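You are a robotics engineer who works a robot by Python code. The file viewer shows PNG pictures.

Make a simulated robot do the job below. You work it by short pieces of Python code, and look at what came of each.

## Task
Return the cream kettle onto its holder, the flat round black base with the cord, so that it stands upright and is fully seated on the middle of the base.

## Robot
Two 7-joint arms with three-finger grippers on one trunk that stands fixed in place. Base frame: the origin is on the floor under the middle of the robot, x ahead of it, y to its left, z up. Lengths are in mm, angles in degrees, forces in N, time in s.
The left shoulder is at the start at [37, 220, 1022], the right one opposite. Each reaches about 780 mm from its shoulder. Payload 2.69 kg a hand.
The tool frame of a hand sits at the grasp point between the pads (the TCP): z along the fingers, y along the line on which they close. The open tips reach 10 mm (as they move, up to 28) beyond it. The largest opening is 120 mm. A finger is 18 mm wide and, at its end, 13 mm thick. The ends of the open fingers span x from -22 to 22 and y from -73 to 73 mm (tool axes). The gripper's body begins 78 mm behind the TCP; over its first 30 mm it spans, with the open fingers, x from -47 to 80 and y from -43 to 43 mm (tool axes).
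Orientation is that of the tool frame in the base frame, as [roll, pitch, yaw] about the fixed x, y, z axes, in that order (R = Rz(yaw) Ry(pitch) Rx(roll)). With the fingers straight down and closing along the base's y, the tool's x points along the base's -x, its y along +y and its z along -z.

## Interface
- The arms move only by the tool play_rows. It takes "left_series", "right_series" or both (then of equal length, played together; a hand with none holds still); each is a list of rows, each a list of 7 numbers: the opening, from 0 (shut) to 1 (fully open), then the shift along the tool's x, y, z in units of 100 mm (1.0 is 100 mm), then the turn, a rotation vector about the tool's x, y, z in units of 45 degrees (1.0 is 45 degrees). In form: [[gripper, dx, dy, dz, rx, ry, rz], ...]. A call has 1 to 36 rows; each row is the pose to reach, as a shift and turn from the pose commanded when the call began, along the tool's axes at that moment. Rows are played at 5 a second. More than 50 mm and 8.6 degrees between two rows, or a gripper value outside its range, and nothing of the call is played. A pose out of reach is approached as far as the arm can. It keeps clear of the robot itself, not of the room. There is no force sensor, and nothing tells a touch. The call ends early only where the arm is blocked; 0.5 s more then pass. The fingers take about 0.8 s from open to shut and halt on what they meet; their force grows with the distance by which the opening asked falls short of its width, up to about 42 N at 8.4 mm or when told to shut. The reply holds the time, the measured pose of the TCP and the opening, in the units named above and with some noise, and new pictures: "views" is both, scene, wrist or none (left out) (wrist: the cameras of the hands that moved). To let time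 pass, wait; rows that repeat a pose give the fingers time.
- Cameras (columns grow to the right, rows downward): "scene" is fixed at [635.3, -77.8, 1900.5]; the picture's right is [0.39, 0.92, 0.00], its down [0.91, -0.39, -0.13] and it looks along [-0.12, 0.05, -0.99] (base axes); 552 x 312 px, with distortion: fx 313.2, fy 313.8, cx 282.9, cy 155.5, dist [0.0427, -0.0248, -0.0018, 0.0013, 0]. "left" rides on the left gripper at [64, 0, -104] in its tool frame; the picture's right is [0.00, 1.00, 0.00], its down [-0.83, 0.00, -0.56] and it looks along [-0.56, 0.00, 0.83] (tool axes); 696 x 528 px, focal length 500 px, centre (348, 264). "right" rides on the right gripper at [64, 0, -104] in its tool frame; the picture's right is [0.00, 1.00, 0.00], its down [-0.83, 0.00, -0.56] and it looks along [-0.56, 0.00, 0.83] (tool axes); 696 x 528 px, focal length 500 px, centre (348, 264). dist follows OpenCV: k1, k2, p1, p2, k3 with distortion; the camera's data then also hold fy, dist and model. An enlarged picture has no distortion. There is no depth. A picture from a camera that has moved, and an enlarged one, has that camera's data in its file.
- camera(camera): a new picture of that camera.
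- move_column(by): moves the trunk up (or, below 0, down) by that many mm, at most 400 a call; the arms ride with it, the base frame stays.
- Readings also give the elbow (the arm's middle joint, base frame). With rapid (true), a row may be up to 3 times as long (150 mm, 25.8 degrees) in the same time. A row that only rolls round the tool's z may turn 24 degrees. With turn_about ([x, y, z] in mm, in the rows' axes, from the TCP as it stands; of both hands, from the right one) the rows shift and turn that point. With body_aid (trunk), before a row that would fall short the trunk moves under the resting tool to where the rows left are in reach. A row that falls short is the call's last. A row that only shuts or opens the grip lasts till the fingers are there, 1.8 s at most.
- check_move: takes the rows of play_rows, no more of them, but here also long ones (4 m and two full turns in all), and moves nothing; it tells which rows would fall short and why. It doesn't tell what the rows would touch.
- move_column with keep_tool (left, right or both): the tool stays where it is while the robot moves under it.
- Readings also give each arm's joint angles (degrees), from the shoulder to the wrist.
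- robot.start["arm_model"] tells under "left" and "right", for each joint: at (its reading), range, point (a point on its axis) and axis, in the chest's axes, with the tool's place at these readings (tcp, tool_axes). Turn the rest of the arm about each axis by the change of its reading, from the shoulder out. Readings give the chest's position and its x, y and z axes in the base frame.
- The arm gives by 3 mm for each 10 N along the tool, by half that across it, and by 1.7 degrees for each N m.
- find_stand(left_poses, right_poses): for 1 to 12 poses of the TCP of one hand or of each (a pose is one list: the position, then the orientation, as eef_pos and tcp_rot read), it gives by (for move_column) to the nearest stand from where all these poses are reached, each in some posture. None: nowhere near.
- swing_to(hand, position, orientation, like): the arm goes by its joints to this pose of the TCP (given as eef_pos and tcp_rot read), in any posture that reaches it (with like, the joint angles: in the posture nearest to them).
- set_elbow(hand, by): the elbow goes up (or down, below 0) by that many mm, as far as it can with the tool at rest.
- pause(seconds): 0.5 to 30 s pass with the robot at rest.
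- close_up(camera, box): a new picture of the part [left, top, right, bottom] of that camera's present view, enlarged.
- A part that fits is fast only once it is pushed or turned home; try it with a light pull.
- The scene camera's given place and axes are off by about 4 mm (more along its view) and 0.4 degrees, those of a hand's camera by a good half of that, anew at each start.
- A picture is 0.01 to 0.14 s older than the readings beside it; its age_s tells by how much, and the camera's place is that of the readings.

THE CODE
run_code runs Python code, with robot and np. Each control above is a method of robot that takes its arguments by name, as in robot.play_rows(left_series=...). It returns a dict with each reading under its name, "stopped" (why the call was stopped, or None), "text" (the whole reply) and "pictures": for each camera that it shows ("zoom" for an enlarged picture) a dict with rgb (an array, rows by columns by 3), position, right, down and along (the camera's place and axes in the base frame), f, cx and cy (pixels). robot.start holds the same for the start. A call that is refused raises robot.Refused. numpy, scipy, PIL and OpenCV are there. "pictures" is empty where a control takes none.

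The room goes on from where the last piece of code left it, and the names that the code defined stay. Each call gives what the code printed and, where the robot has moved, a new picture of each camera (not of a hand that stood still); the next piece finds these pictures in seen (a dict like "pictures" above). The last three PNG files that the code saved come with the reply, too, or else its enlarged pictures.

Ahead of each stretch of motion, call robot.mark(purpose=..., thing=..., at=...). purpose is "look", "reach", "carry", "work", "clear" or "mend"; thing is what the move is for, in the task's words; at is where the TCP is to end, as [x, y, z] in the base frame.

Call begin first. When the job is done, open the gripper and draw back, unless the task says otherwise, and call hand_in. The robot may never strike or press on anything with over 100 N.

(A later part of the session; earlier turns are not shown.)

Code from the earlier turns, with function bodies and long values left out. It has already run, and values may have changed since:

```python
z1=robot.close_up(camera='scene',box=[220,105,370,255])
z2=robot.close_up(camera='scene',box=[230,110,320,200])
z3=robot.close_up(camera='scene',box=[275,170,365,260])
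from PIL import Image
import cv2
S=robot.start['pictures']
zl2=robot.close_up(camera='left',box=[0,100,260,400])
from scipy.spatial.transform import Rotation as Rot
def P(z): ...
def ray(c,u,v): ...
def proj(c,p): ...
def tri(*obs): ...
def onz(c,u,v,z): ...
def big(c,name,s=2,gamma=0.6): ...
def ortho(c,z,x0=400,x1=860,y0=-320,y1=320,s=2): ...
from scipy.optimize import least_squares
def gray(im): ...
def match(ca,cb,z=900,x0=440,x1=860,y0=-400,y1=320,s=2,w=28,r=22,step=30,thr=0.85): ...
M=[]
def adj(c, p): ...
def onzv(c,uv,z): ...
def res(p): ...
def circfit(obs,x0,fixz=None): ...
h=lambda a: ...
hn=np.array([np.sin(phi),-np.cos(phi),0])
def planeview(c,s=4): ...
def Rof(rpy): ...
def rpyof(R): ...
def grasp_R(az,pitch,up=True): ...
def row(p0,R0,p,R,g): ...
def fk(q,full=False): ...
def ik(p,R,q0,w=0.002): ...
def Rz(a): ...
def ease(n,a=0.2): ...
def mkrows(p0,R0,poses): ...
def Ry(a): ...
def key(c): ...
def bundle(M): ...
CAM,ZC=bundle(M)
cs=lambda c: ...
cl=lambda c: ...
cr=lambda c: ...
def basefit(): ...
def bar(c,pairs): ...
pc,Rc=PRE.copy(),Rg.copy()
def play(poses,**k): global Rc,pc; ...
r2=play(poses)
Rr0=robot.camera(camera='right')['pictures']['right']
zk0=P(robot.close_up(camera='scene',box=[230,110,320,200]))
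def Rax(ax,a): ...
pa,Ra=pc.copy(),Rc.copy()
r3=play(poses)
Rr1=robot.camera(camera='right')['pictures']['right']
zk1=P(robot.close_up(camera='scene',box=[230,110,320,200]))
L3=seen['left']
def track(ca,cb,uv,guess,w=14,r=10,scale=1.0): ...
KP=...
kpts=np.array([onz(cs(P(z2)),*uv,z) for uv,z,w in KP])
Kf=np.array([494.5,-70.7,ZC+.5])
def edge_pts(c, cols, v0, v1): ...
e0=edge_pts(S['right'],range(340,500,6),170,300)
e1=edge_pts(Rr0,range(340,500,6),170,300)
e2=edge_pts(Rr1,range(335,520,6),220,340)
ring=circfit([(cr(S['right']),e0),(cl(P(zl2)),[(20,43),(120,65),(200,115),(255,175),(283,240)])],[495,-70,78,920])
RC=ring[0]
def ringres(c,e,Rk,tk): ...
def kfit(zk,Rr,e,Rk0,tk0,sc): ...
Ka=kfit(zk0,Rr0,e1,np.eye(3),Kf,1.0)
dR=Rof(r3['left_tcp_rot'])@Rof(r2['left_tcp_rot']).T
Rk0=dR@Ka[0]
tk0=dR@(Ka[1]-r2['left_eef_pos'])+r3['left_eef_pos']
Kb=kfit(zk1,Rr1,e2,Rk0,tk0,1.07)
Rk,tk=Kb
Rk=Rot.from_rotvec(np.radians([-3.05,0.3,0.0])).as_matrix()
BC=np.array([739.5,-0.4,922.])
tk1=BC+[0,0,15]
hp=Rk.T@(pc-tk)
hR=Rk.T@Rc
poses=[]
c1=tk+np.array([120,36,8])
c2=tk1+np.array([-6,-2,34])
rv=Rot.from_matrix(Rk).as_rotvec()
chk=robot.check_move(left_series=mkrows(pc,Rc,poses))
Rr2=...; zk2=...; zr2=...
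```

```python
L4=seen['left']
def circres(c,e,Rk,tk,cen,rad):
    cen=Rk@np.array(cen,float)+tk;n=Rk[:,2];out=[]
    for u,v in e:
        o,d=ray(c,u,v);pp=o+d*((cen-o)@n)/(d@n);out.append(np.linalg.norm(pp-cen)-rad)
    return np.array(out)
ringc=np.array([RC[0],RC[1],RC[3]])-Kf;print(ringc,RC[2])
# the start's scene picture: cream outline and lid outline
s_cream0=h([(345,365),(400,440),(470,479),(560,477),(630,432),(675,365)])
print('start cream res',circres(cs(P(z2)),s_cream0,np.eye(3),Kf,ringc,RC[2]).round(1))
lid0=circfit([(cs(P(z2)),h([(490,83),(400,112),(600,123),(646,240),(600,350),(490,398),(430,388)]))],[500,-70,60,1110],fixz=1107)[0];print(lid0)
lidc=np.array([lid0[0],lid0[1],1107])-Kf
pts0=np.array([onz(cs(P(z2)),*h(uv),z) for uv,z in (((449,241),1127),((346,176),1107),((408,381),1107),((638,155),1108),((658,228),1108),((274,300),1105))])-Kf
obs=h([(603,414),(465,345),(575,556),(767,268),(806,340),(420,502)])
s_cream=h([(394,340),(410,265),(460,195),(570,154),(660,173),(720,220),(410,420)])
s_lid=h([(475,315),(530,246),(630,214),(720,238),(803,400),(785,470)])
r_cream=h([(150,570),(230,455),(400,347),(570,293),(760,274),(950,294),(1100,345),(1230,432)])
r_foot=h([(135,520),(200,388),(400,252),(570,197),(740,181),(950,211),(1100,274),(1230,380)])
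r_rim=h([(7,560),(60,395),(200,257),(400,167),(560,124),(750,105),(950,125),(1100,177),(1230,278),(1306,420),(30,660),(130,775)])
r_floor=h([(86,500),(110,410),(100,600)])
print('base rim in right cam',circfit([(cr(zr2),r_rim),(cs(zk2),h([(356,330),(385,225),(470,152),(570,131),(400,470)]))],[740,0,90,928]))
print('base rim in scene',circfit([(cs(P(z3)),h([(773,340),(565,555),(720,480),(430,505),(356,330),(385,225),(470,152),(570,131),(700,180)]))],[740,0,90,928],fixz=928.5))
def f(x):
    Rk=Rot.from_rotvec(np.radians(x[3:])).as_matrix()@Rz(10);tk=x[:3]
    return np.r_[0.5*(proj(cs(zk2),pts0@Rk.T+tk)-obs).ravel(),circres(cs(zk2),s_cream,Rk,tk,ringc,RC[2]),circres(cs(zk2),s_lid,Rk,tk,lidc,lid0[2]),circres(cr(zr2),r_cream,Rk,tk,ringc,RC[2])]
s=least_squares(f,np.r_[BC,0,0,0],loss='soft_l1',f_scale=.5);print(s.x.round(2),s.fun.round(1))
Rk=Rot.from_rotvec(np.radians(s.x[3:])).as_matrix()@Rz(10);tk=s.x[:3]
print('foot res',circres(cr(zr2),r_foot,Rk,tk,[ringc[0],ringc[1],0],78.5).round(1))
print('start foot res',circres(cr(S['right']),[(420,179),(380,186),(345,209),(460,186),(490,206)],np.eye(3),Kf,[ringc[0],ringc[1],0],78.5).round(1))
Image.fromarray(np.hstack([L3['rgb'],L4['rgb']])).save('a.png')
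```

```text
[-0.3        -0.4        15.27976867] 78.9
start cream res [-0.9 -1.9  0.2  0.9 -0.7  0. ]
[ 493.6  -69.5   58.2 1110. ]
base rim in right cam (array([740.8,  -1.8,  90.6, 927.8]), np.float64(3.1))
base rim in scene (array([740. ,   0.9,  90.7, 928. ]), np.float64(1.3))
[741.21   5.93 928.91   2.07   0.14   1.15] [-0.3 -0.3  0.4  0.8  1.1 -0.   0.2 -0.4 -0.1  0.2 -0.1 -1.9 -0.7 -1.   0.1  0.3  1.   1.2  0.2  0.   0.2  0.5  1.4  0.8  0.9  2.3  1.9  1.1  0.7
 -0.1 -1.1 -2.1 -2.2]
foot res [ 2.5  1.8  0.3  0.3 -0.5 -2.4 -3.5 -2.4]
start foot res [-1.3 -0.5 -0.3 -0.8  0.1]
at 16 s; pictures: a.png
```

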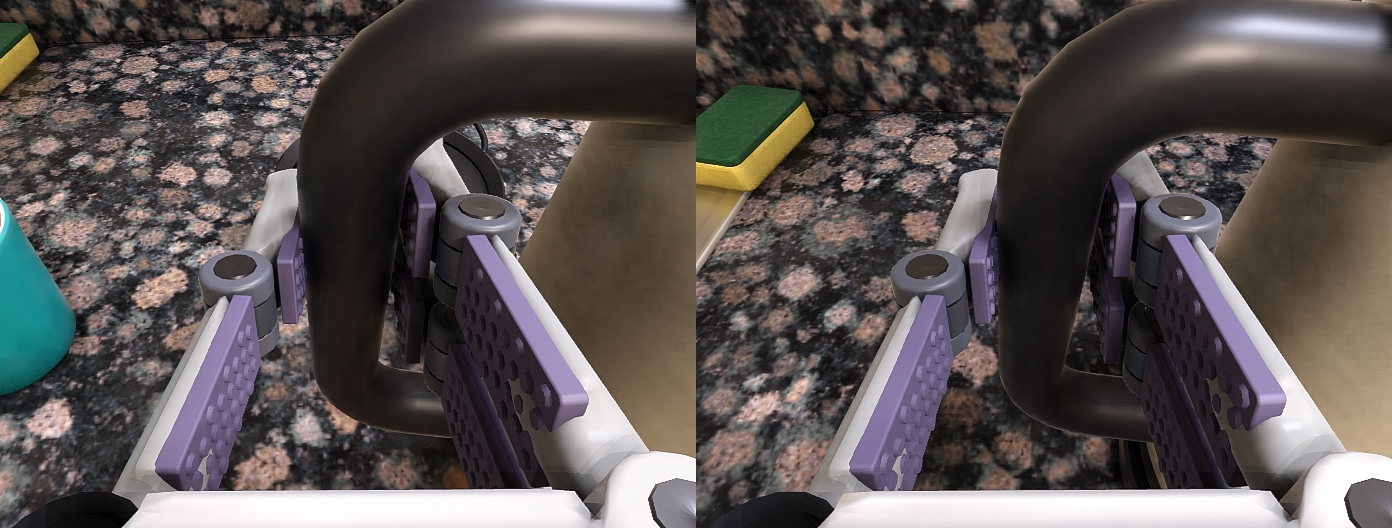

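```python
zr3=P(robot.close_up(camera='right',box=[320,330,600,528]))
M2=M+[('scene',P(z1),'right',zr3,match(P(z1),zr3,z=ZC,thr=0.8,r=24,step=20)),('scene',zk2,'right',Rr2,match(zk2,Rr2,z=ZC,thr=0.8,r=24,step=20))]
print([len(m[4]) for m in M2])
CAM,ZC2=bundle(M2)
for ca,cb in ((zk2,zr3),(P(z1),zr3),(zk2,zr2)):
    m=match(cs(ca),cr(cb),z=ZC2,thr=0.8,step=16,w=20)
    if m: d=np.array([q[3]-q[2] for q in m]);print(len(m),np.median(d,0).round(1),d.std(0).round(1))
bs=circfit([(cs(P(z3)),h([(773,340),(565,555),(720,480),(430,505),(356,330),(385,225),(470,152),(570,131),(700,180)]))],[740,0,90,928],fixz=928.5);print('scene rim',bs)
print('right rim',circfit([(cr(zr2),r_rim)],[740,0,90,928],fixz=928.5))
print('both',circfit([(cr(zr2),r_rim),(cs(zk2),h([(356,330),(385,225),(470,152),(570,131),(400,470)]))],[740,0,90,928]))
basefit()
s=least_squares(f,np.r_[BC,0,0,0],loss='soft_l1',f_scale=.5);print(s.x.round(2),s.fun.round(1))
def overlay(c,circles,name,s=2):
    im=cv2.resize((255*(c['rgb']/255.)**.6).astype(np.uint8),None,fx=s,fy=s,interpolation=cv2.INTER_CUBIC)
    a=np.linspace(0,2*np.pi,90)
    for Rk,tk,cen,rad,col in circles:
        X=(np.array(cen)+rad*np.stack([np.cos(a),np.sin(a),0*a],1))@Rk.T+tk
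        for u,v in (proj(c,X)+.5)*s-.5: cv2.circle(im,(int(round(u)),int(round(v))),1,col,-1)
    Image.fromarray(im).save(name)
Rk=Rot.from_rotvec(np.radians(s.x[3:])).as_matrix()@Rz(10);tk=s.x[:3]
cir=[(Rk,tk,ringc,RC[2],(255,0,0)),(Rk,tk,[ringc[0],ringc[1],0],78.3,(255,255,0)),(Rk,tk,lidc,lid0[2],(255,0,255)),(np.eye(3),np.array([bs[0][0],bs[0][1],928.5]),[0,0,0],bs[0][2],(0,255,0)),(np.eye(3),np.array([bs[0][0],bs[0][1],922]),[0,0,0],79.4,(0,255,255))]
overlay(cs(zk2),cir,'a.png');overlay(cr(zr2),cir,'b.png')
```

```text
[293, 175, 184, 234, 227, 343, 456]
[[ 1.94 -7.85  5.51 -0.14 -0.36 -0.03]
 [-1.28 -0.17 -2.19 -0.14  0.16  0.04]
 [-0.94 -0.84  3.89  0.07  0.01 -0.  ]] z 908.5 2.2
[[-0.08  0.14  1.09 -0.07  0.04 -0.02]
 [-0.57  0.4   0.32  0.05 -0.09  0.02]
 [ 0.02 -0.15 -1.15  0.04 -0.01  0.03]
 [ 0.53 -0.44 -0.21 -0.04  0.09 -0.02]] 0.1938340173603617
471 [0.2 0.  0. ] [1.  1.1 0. ]
580 [0.3 0.3 0. ] [0.7 0.7 0. ]
15 [-0.1 -0.   0. ] [4.8 4.5 0. ]
scene rim (array([737.4,   1.8,  90.3, 928. ]), np.float64(1.3))
right rim (array([740.5,   1.6,  91. , 928. ]), np.float64(0.9))
both (array([737.8,   1.1,  90.3, 930.3]), np.float64(1.3))
base floor (array([736.7,   0.7,  78.8, 924.1]), np.float64(1.3))
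base rim top (array([736.5,   0.1,  90.2, 930.4]), np.float64(2.0))
foot (array([494.1, -70.2,  77.2, 908. ]), np.float64(1.5))
lid (array([ 492.1,  -68.4,   59. , 1108.4]), np.float64(2.4))
[739.03   7.39 931.31   2.11  -0.01   1.34] [-0.3 -0.1  0.1  0.9  1.2  0.5  0.5 -0.7  0.4  0.1 -0.4 -1.4 -0.4 -0.6  0.4  0.1  0.3  0.2  0.2 -0.3 -0.1  0.1  0.9  0.1  0.1  0.1  0.2  0.1  0.3
  0.1 -0.3 -0.8 -0.5]
at 16 s; pictures: a.png, b.png
```

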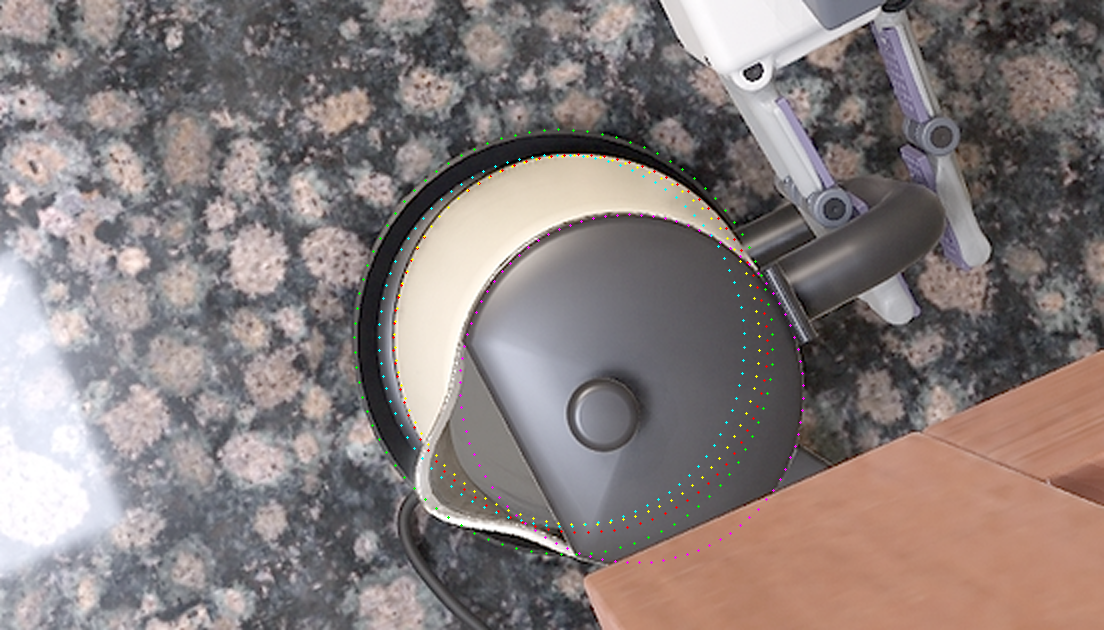

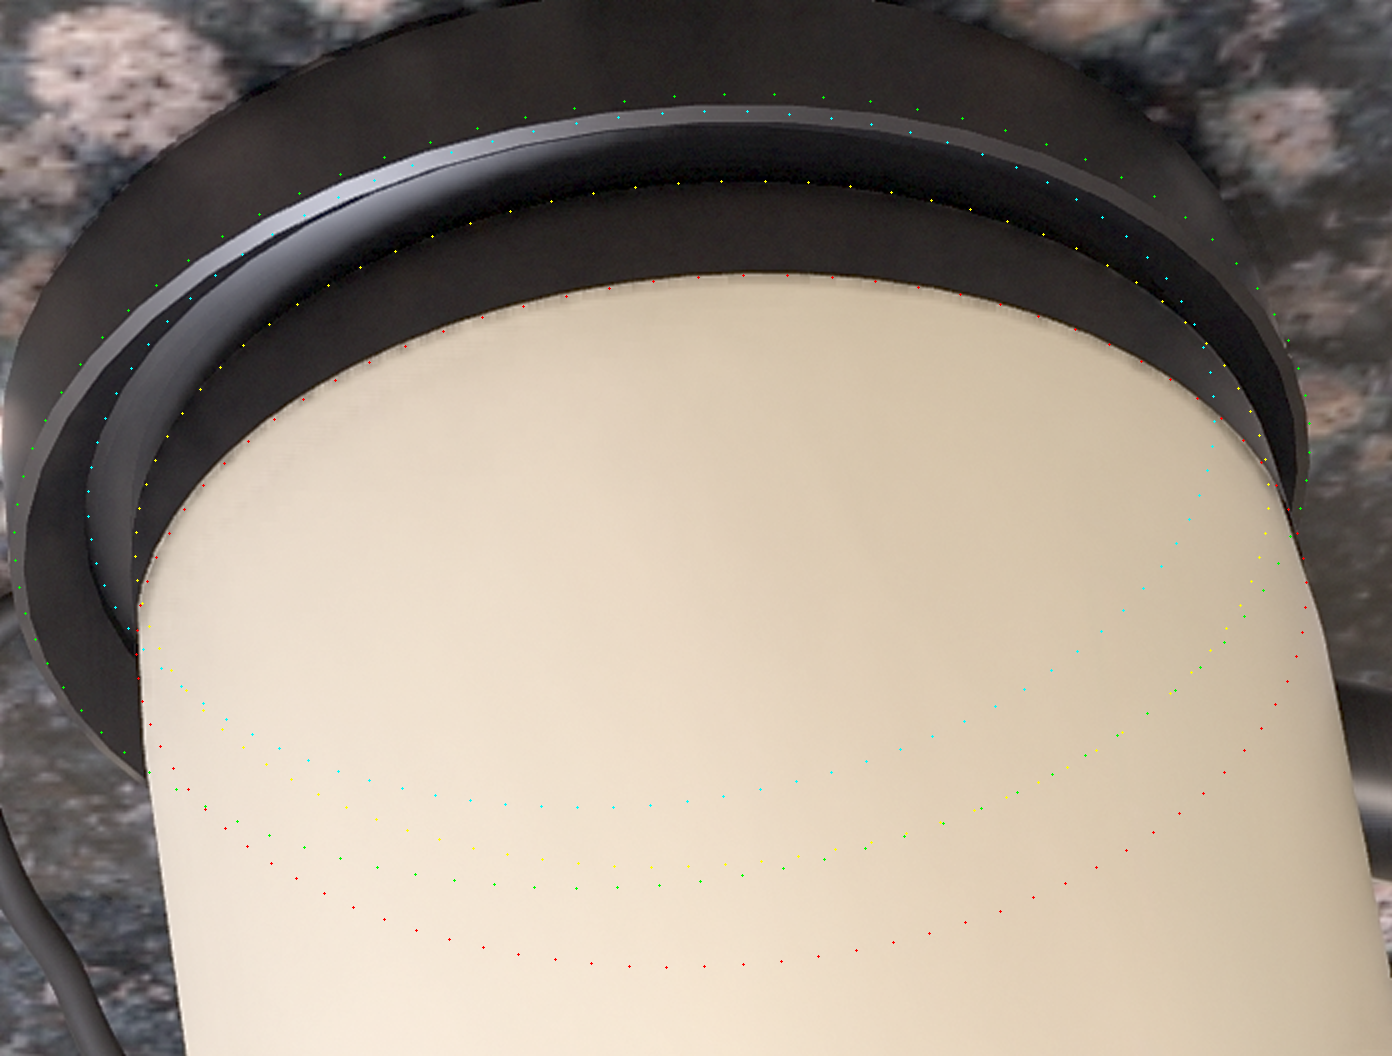

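```python
tk=np.array([738.8,7.0,931.3]);pa,Ra=pc.copy(),Rc.copy()
poses=[]
for a,b in ((.2,0),(.55,.03),(.85,.15),(1,.35),(1,.6),(1,.85),(1,1)):
    dR=Rax([1,0,0],-2.1*a);t=tk+np.array([-1.5*a,-5.9*a,-11*b])
    poses.append((t+dR@(pa-tk),dR@Ra,0))
robot.mark(purpose='carry',thing='cream kettle',at=[float(x) for x in poses[-1][0]])
r5=play(poses)
zk3=P(robot.close_up(camera='scene',box=[275,170,365,260]))
zr4=P(robot.close_up(camera='right',box=[380,400,560,528]))
big(zk3,'a.png');big(zr4,'b.png')
```

```text
stopped None t 17.5 cmd [ 728.3  120.5 1056. ] [178.  -74.8   6.3] meas [727.8, 121.9, 1055.0] [177.6, -74.6, 6.8] open 22.8 q [135.7, 14.7, 61.6, 66.1, -134.5, -46.9, -93.3]
  turn off command (base axes) [-0.12  0.22  0.19]
at 18 s; pictures: scene, left, a.png, b.png
```

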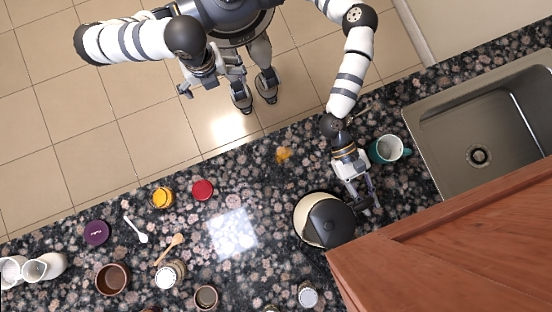

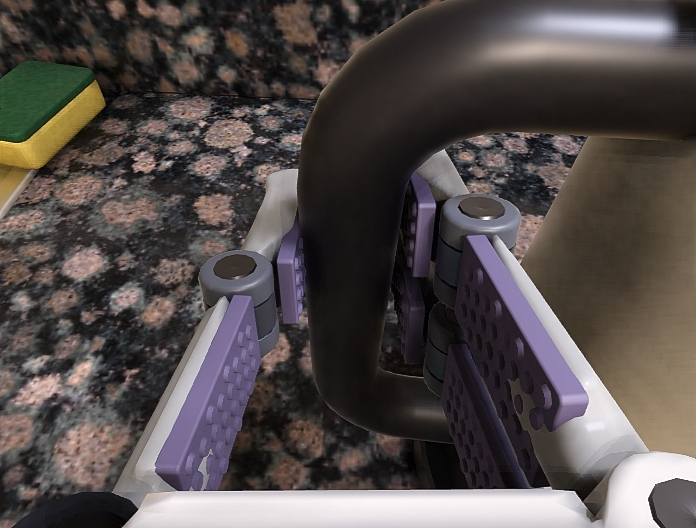

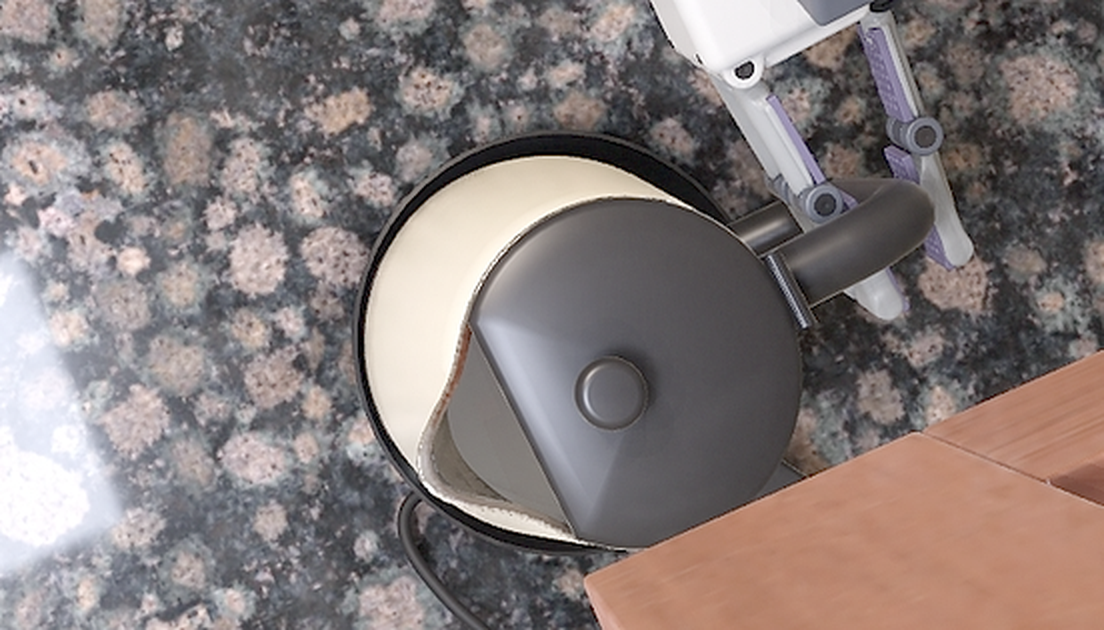

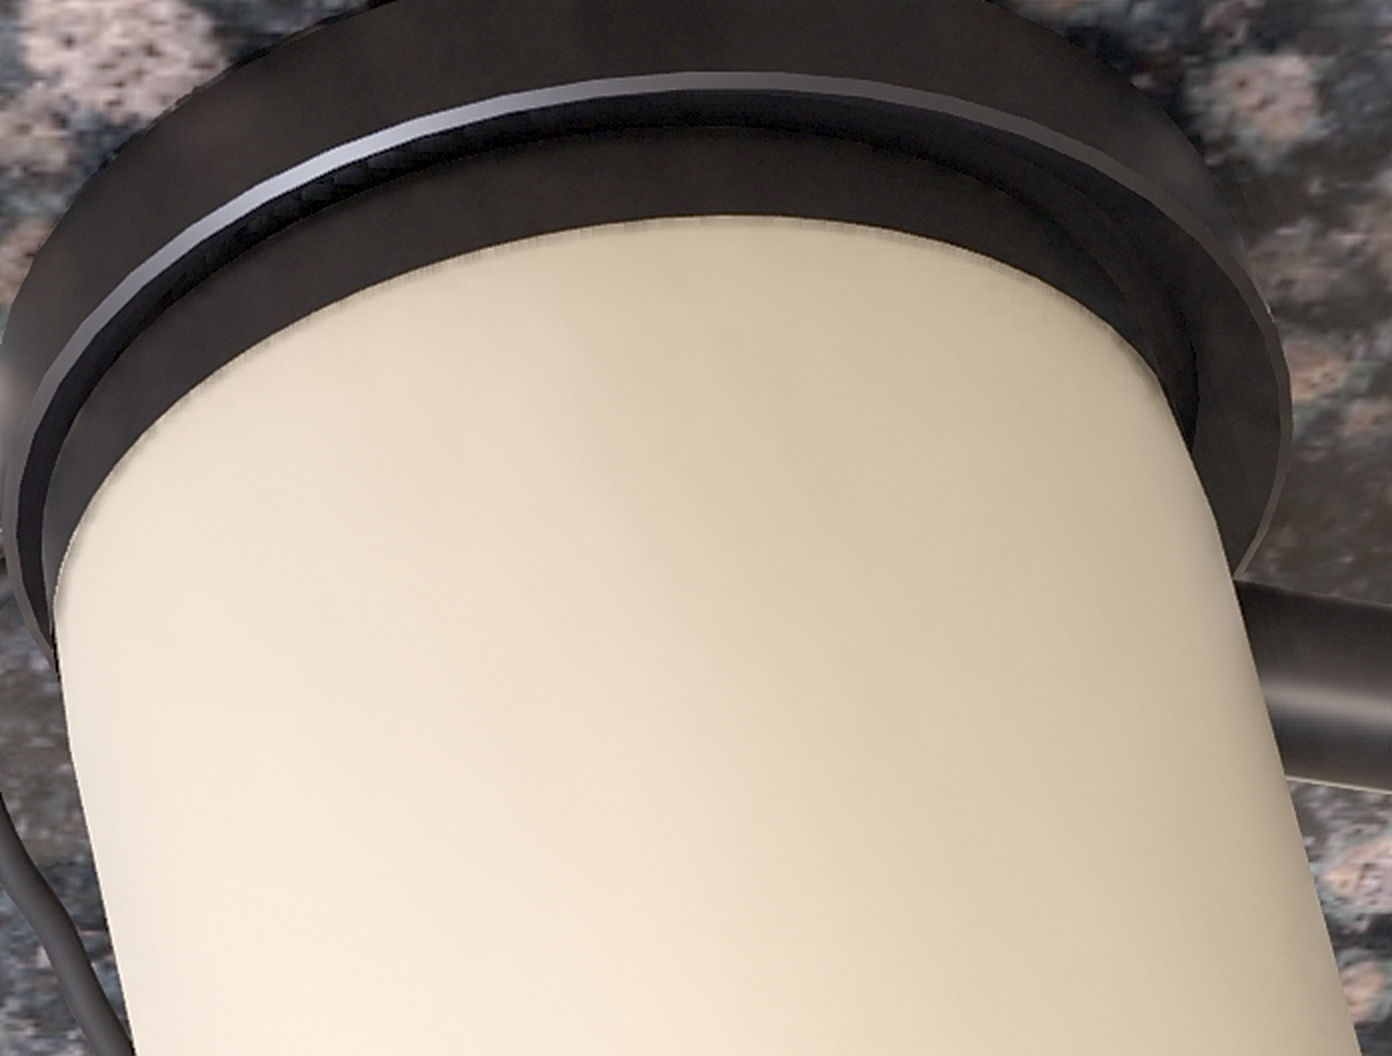

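```python
L5=seen['left']
obs=h([(611,393),(470,326),(579,541),(769,254),(808,325)]);pts0=pts0[:5]
s_cream=h([(364,340),(380,262),(440,189),(550,156),(630,173),(690,205),(385,430),(480,517)])
s_lid=h([(478,297),(530,231),(630,197),(720,224),(802,380),(782,460)])
r_cream=h([(65,555),(150,428),(300,316),(500,243),(730,215),(930,238),(1060,292),(1140,355)])
r_rim=h([(4,500),(50,375),(200,222),(400,130),(560,88),(740,71),(950,95),(1100,152),(1230,260),(1292,400),(1262,540),(25,610)])
zr5=P(robot.close_up(camera='right',box=[320,330,600,528]))
M3=M2+[('scene',P(z1),'right',zr5,match(P(z1),zr5,z=ZC,thr=0.8,r=24,step=20))]
CAM,ZC2=bundle(M3)
def f(x):
    Rk=Rot.from_rotvec(np.radians(x[3:])).as_matrix()@Rz(10);tk=x[:3]
    return np.r_[0.5*(proj(cs(zk3),pts0@Rk.T+tk)-obs).ravel(),circres(cs(zk3),s_cream,Rk,tk,ringc,RC[2]),circres(cs(zk3),s_lid,Rk,tk,lidc,lid0[2]),circres(cr(zr4),r_cream,Rk,tk,ringc,RC[2])]
bs=circfit([(cr(zr4),r_rim),(cs(zk3),h([(353,330),(383,225),(470,151),(570,130),(400,470),(690,172)]))],[740,0,90,928]);print('base',bs)
s=least_squares(f,np.r_[BC,0,0,0],loss='soft_l1',f_scale=.5);print(s.x.round(2),s.fun.round(1))
Rk=Rot.from_rotvec(np.radians(s.x[3:])).as_matrix()@Rz(10);tk=s.x[:3]
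b=bs[0]
cir=[(Rk,tk,ringc,RC[2],(255,0,0)),(Rk,tk,[ringc[0],ringc[1],0],78.3,(255,255,0)),(Rk,tk,lidc,lid0[2],(255,0,255)),(np.eye(3),np.array([b[0],b[1],b[3]]),[0,0,0],b[2],(0,255,0)),(np.eye(3),np.array([b[0],b[1],b[3]-6.3]),[0,0,0],79.4,(0,255,255))]
overlay(cs(zk3),cir,'a.png');overlay(cr(zr4),cir,'b.png')
Image.fromarray(np.hstack([L3['rgb'],L5['rgb']])).save('c.png')
```

```text
[[ 2.27 -8.35  6.21 -0.16 -0.37 -0.03]
 [-1.32 -0.17 -2.01 -0.14  0.16  0.04]
 [-0.68 -0.73  3.74  0.03  0.01  0.02]] z 908.6 2.2
[[-0.09  0.14  1.13 -0.07  0.04 -0.02]
 [-0.59  0.36  0.63  0.08 -0.09 -0.01]
 [ 0.03 -0.15 -1.18  0.05 -0.02  0.03]
 [ 0.5  -0.49  0.12 -0.01  0.09 -0.04]
 [ 0.05  0.1  -0.65 -0.07  0.01  0.05]] 0.16664007024126198
base (array([736.4,   1.1,  89.9, 930.9]), np.float64(1.4))
[733.87  -5.22 931.39  -2.42  -0.01  -0.15] [-0.6  0.1 -0.1  0.5  0.  -0.   0.7 -0.6  0.1  0.5 -0.1  0.3 -0.1 -0.9  0.4  4.9  0.2 -0.5 -0.1 -0.1  0.1 -0.1 -0.2  0.4  0.1 -0.1  0.5  0.1 -0.1
 -0.1 -0.4 -0.4]
at 18 s; pictures: a.png, b.png, c.png
```

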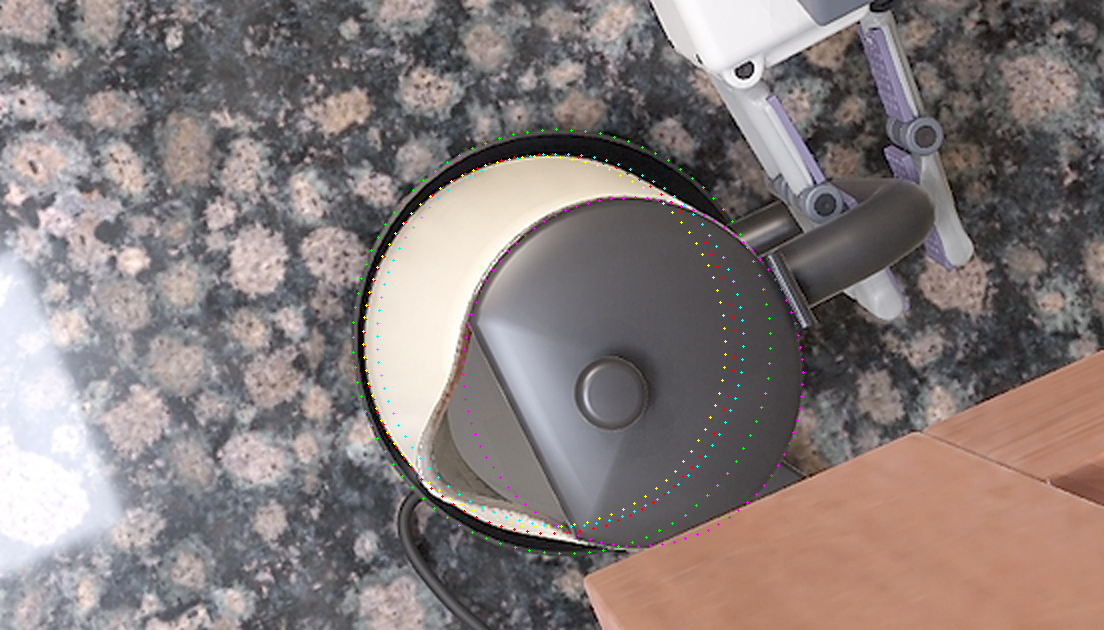

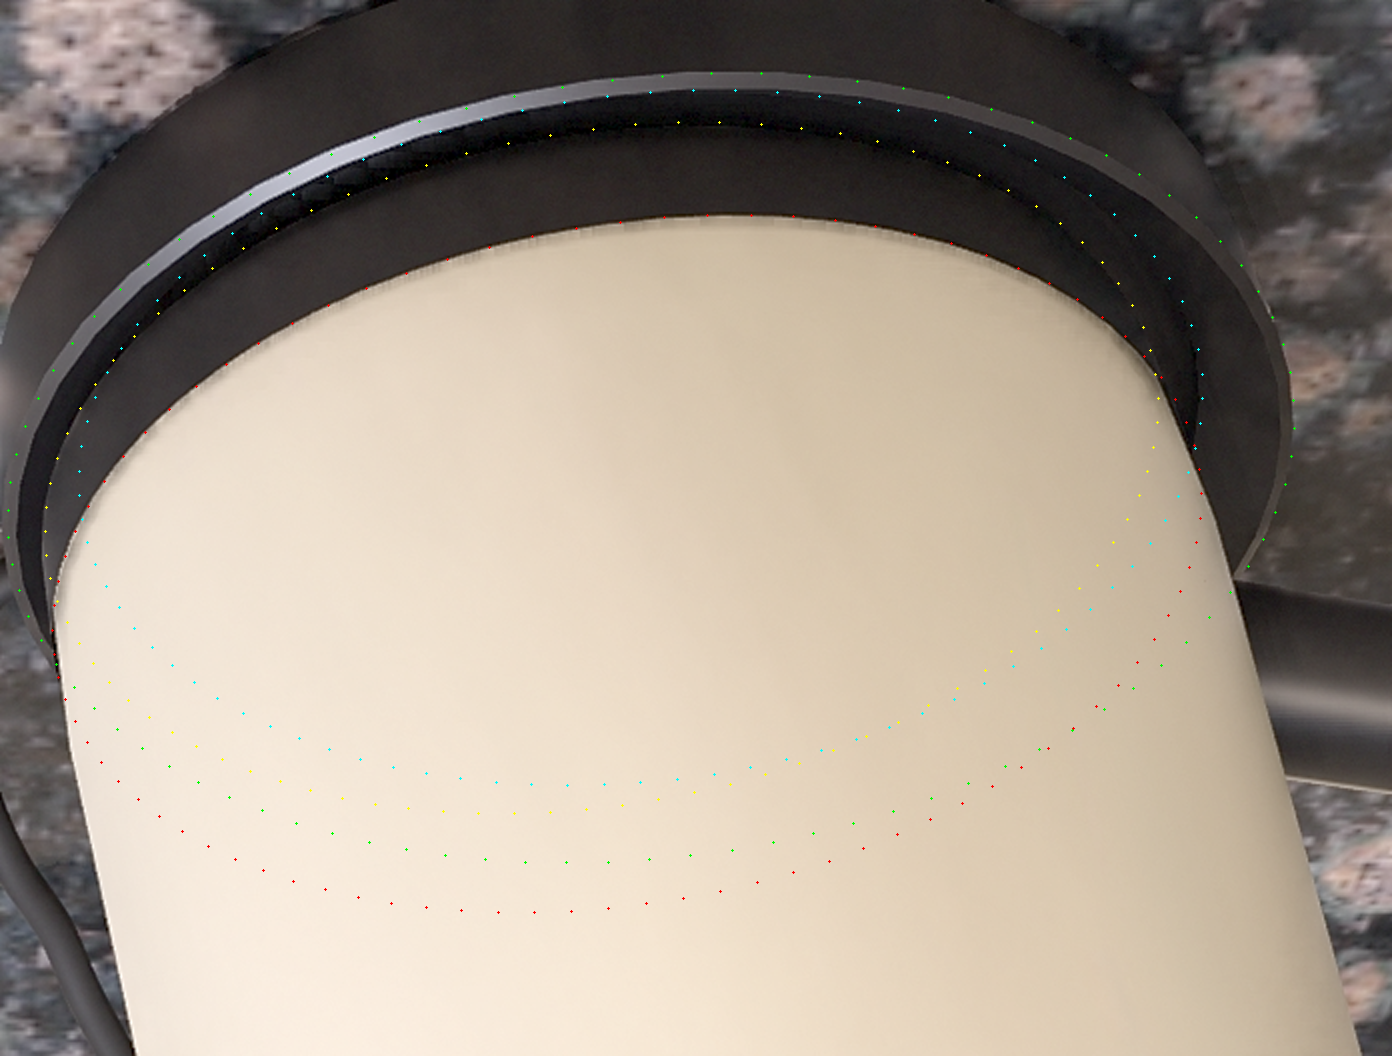

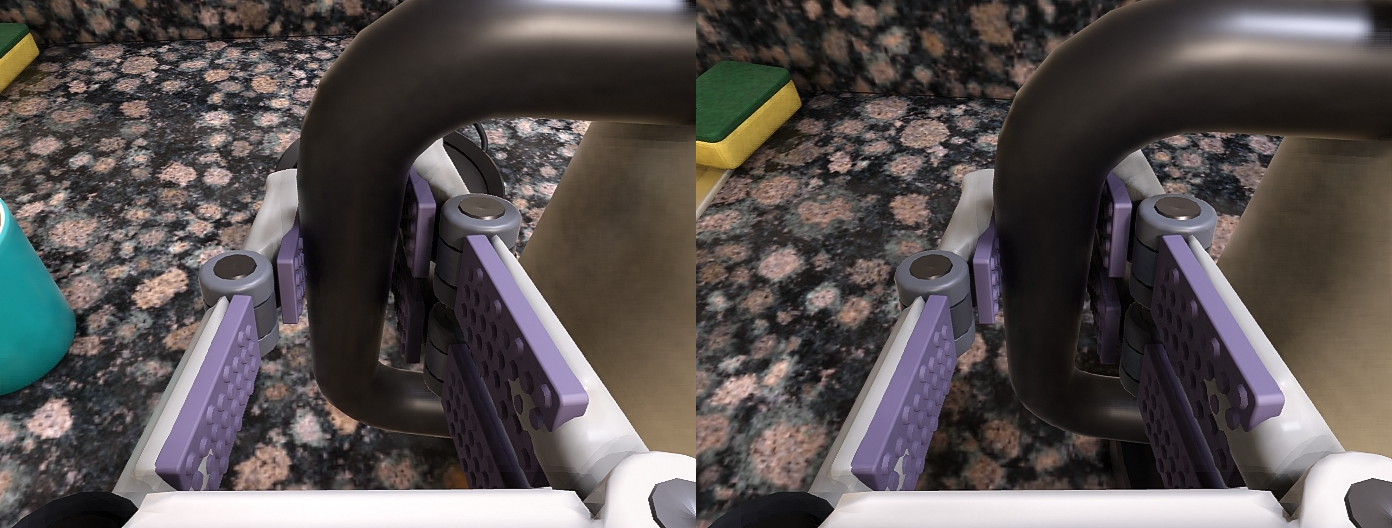

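```python
tk=np.array([733.9,-5.2,931.4]);pa,Ra=pc.copy(),Rc.copy()
poses=[]
for a,b in ((.2,0.03),(.55,.12),(.85,.3),(1,.55),(1,.82),(1,1)):
    dR=Rax([1,0,0],2.4*a);t=tk+np.array([2.6*a,6.0*a,-6.8*b])
    poses.append((t+dR@(pa-tk),dR@Ra,0))
robot.mark(purpose='carry',thing='cream kettle',at=[float(x) for x in poses[-1][0]])
r6=play(poses)
zk4=P(robot.close_up(camera='scene',box=[275,170,365,260]))
zr6=P(robot.close_up(camera='right',box=[380,400,560,528]))
big(zk4,'a.png');big(zr6,'b.png')
```

```text
stopped None t 19.0 cmd [ 730.9  121.2 1054.4] [-172.8  -74.9   -2.6] meas [728.0, 121.5, 1056.5] [-177.0, -75.0, 1.8] open 22.3 q [135.7, 14.4, 61.1, 65.7, -134.9, -46.8, -94.1]
  turn off command (base axes) [-1.08 -0.09  0.4 ]
at 19 s; pictures: scene, left, a.png, b.png
```

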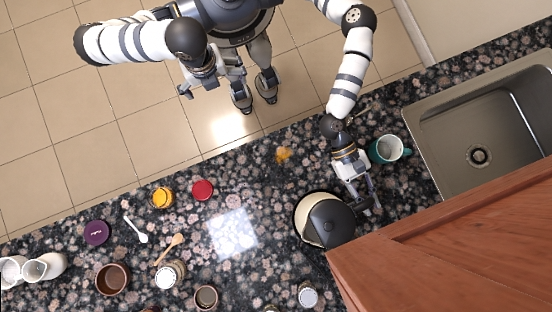

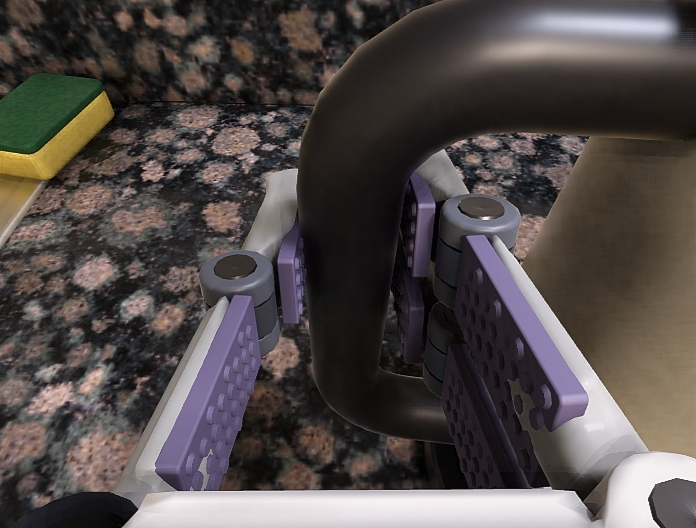

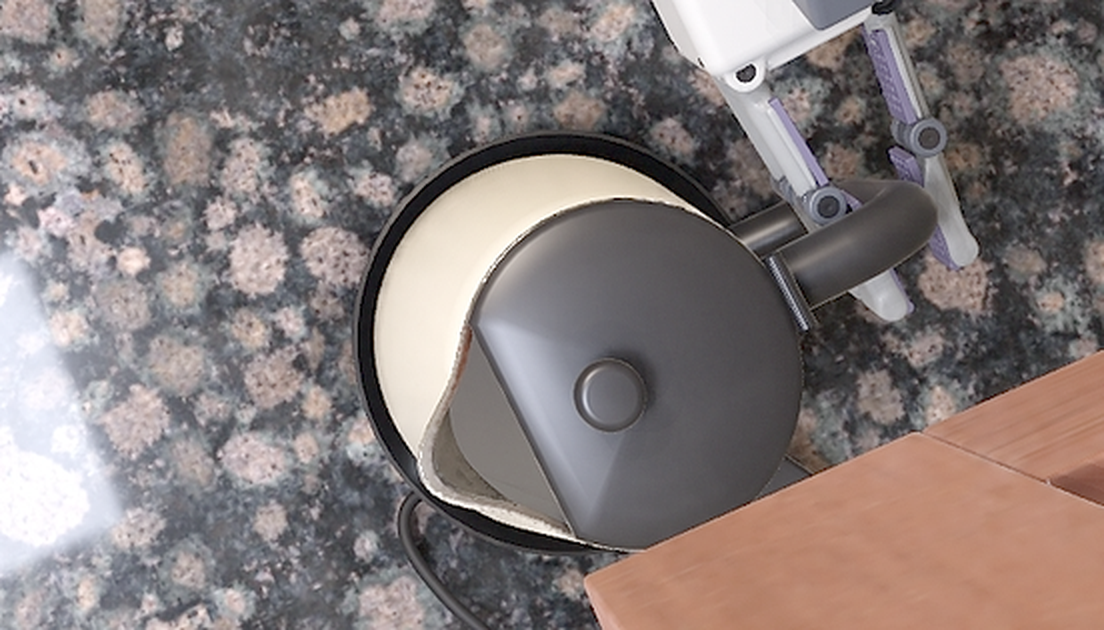

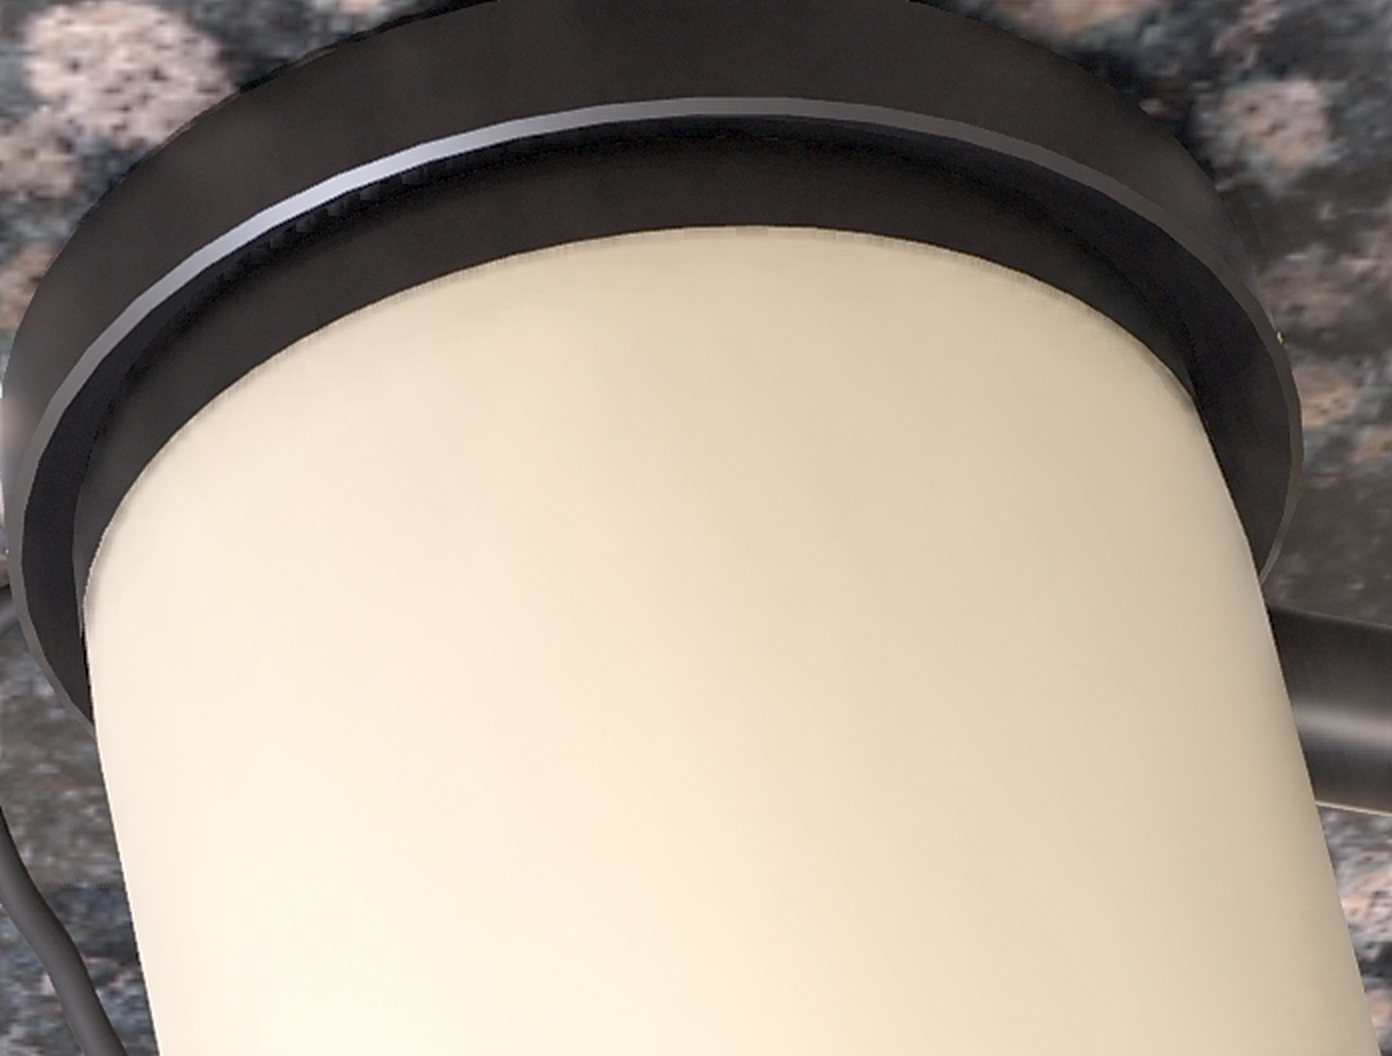

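```python
def refine_edge(c,pts,cen_uv,span=8):
    # move each point along the line from cen_uv to the strongest edge nearby
    from scipy.ndimage import map_coordinates
    g=cv2.GaussianBlur(np.sqrt(c['rgb'].astype(np.float32).sum(2)),(0,0),0.8);out=[]
    for p in pts:
        d=(p-cen_uv)/np.linalg.norm(p-cen_uv);ts=np.arange(-span,span,.25);q=p+ts[:,None]*d
        v=map_coordinates(g,[q[:,1],q[:,0]],order=1);out.append(q[np.argmin(np.gradient(v))])
    return np.array(out)
def seat(zk,zr,obs,s_cream,s_lid,r_cream,r_rim):
    global CAM
    zz=P(robot.close_up(camera='right',box=[320,330,600,528]))
    CAM,_=bundle(M2+[('scene',P(z1),'right',zz,match(P(z1),zz,z=ZC,thr=0.8,r=24,step=20))])
    s_cream=refine_edge(zk,s_cream,np.array([283,172.]),4);r_cream=refine_edge(zr,r_cream,np.array([330,290.]),6)
    def f(x):
        Rk=Rot.from_rotvec(np.radians(x[3:])).as_matrix()@Rz(10);tk=x[:3]
        return np.r_[0.5*(proj(cs(zk),pts0@Rk.T+tk)-obs).ravel(),circres(cs(zk),s_cream,Rk,tk,ringc,RC[2]),circres(cs(zk),s_lid,Rk,tk,lidc,lid0[2]),circres(cr(zr),r_cream,Rk,tk,ringc,RC[2])]
    bs=circfit([(cr(zr),r_rim),(cs(zk),h([(353,330),(383,225),(470,151),(570,130),(400,470),(690,172)]))],[740,0,90,928]);print('base',bs)
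    s=least_squares(f,np.r_[BC,0,0,0],loss='soft_l1',f_scale=.5);print('kettle',s.x.round(2),s.fun.round(1))
    Rk=Rot.from_rotvec(np.radians(s.x[3:])).as_matrix()@Rz(10);tk=s.x[:3];b=bs[0]
    cir=[(Rk,tk,ringc,RC[2],(255,0,0)),(Rk,tk,[ringc[0],ringc[1],0],78.3,(255,255,0)),(Rk,tk,lidc,lid0[2],(255,0,255)),(np.eye(3),np.array([b[0],b[1],b[3]]),[0,0,0],b[2],(0,255,0)),(np.eye(3),np.array([b[0],b[1],b[3]-6.3]),[0,0,0],79.4,(0,255,255))]
    overlay(cs(zk),cir,'a.png');overlay(cr(zr),cir,'b.png')
seat(zk4,zr6,h([(610,394),(471,326),(578,541),(770,257),(808,327)]),h([(374,335),(390,260),(448,188),(555,154),(630,171),(690,204),(395,430)]),h([(479,297),(530,233),(630,198),(720,224),(802,380),(782,460)]),
 h([(92,570),(170,440),(300,337),(500,259),(750,226),(930,245),(1080,304),(1170,370)]),h([(6,520),(55,395),(200,250),(400,158),(560,114),(745,97),(950,119),(1100,172),(1230,274),(1303,420),(1275,560),(28,640)]))
zl6=P(robot.close_up(camera='left',box=[390,400,510,500]));big(zl6,'c.png',s=1,gamma=.45)
```

```text
[[ 2.13 -8.12  6.3  -0.15 -0.36 -0.03]
 [-1.32 -0.17 -2.09 -0.14  0.16  0.03]
 [-0.87 -1.17  3.75  0.08 -0.   -0.  ]] z 908.7 2.2
[[-0.08  0.15  1.13 -0.07  0.04 -0.02]
 [-0.42  0.76  0.65  0.03 -0.08  0.01]
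 [ 0.02 -0.16 -1.19  0.04 -0.02  0.03]
 [ 0.69 -0.06  0.11 -0.06  0.1  -0.02]
 [-0.32 -0.76 -0.65  0.05 -0.02  0.01]] 0.16709818905007745
base (array([736.5,   1. ,  90.1, 930.9]), np.float64(1.4))
kettle [735.22  -0.75 928.23  -1.2   -0.23  -0.43] [-0.7 -0.  -0.2  0.5  0.1 -0.2  0.7 -0.9  0.3  0.5 -0.1  0.3 -0.1 -0.4  0.4  2.  -0.5 -0.1 -0.2  0.2  0.3 -0.3  0.2  0.4  0.3  0.3  0.  -0.1 -0.1
 -0.3 -0.5]
at 19 s; pictures: a.png, b.png, c.png
```

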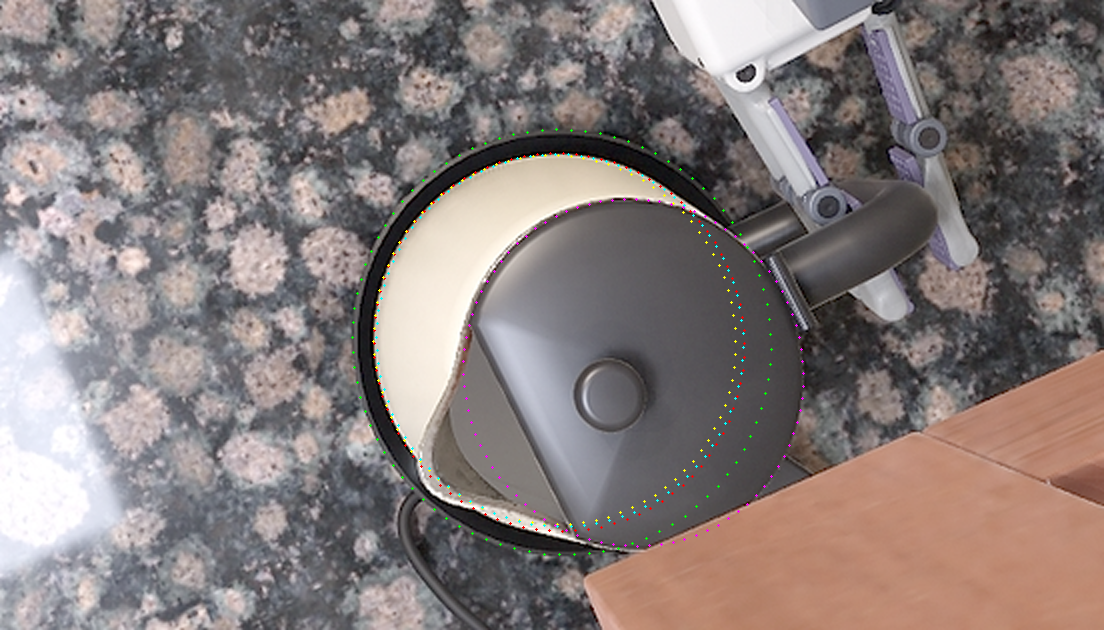

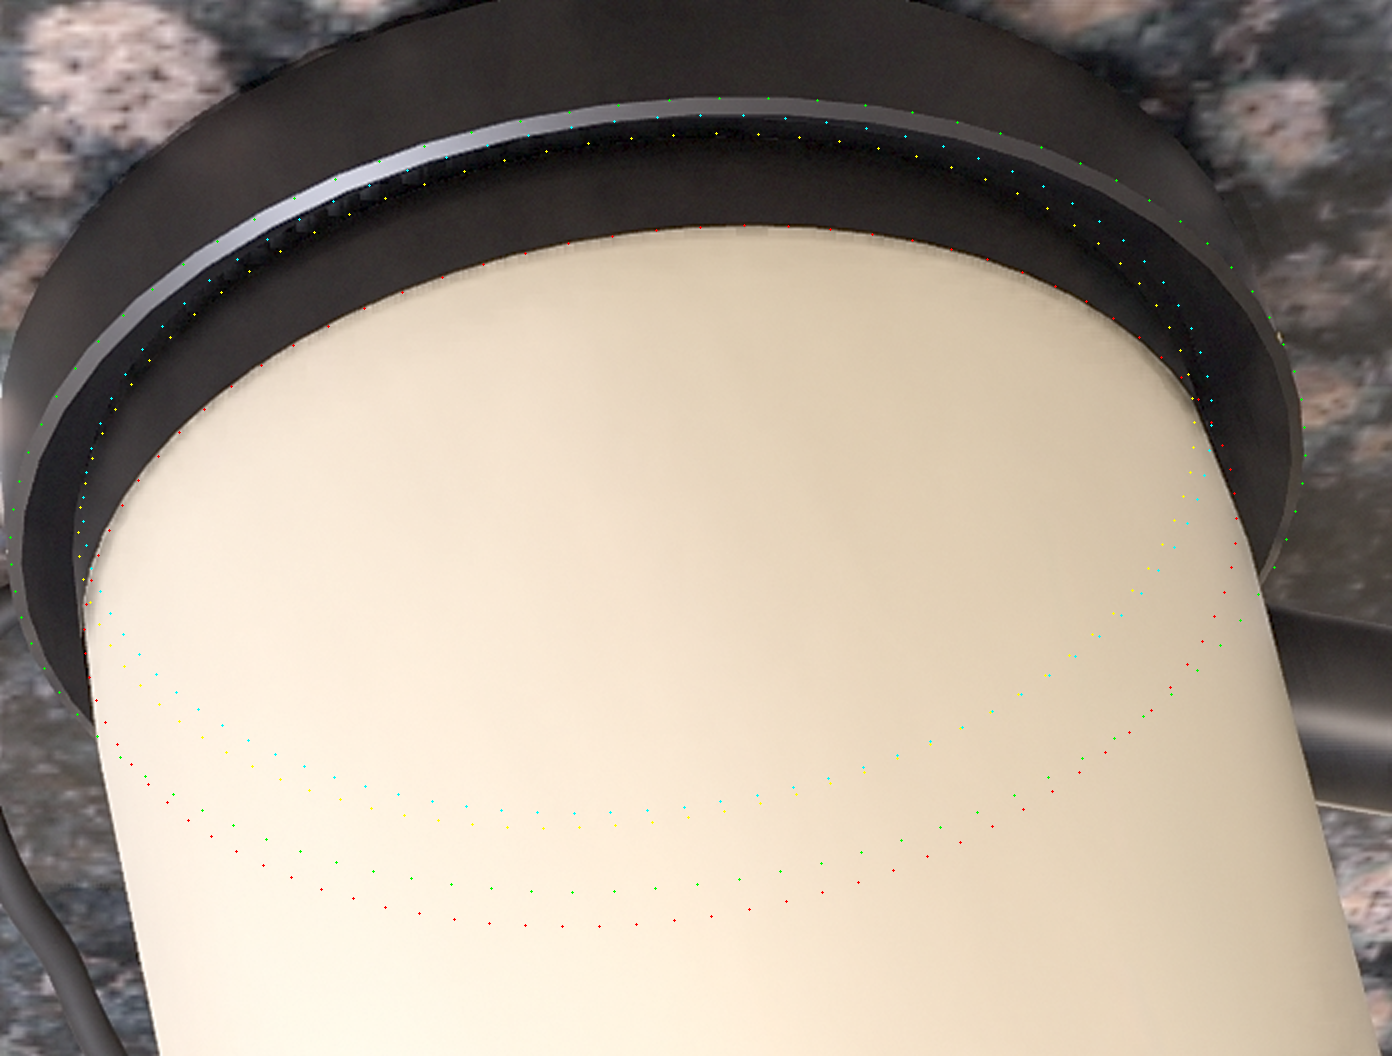

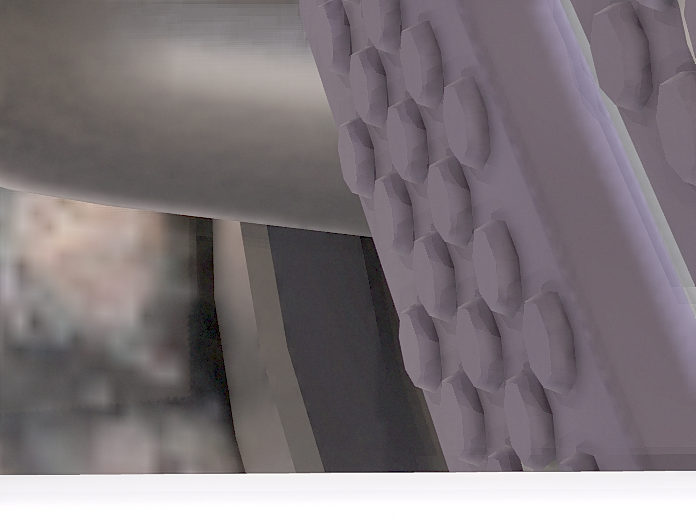

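```python
tk=np.array([735.2,-0.75,928.2]);pa,Ra=pc.copy(),Rc.copy()
poses=[]
for a,dz in ((.35,0.6),(.8,0.4),(1,-0.8),(1,-1.8)):
    dR=Rax([1,0,0],1.1*a);t=tk+np.array([0.8*a,2.0*a,dz])
    poses.append((t+dR@(pa-tk),dR@Ra,0))
robot.mark(purpose='carry',thing='cream kettle',at=[float(x) for x in poses[-1][0]])
r7=play(poses)
zk5=P(robot.close_up(camera='scene',box=[275,170,365,260]))
zr7=P(robot.close_up(camera='right',box=[380,400,560,528]))
big(zk5,'a.png');big(zr7,'b.png')
```

```text
stopped None t 20.2 cmd [ 731.7  120.7 1054.9] [-168.6  -74.8   -6.7] meas [730.1, 120.7, 1057.1] [-173.9, -75.2, -1.6] open 22.3 q [135.1, 14.1, 61.8, 65.1, -135.4, -47.1, -95.1]
  turn off command (base axes) [-1.39 -0.28 -0.01]
at 20 s; pictures: scene, left, a.png, b.png
```

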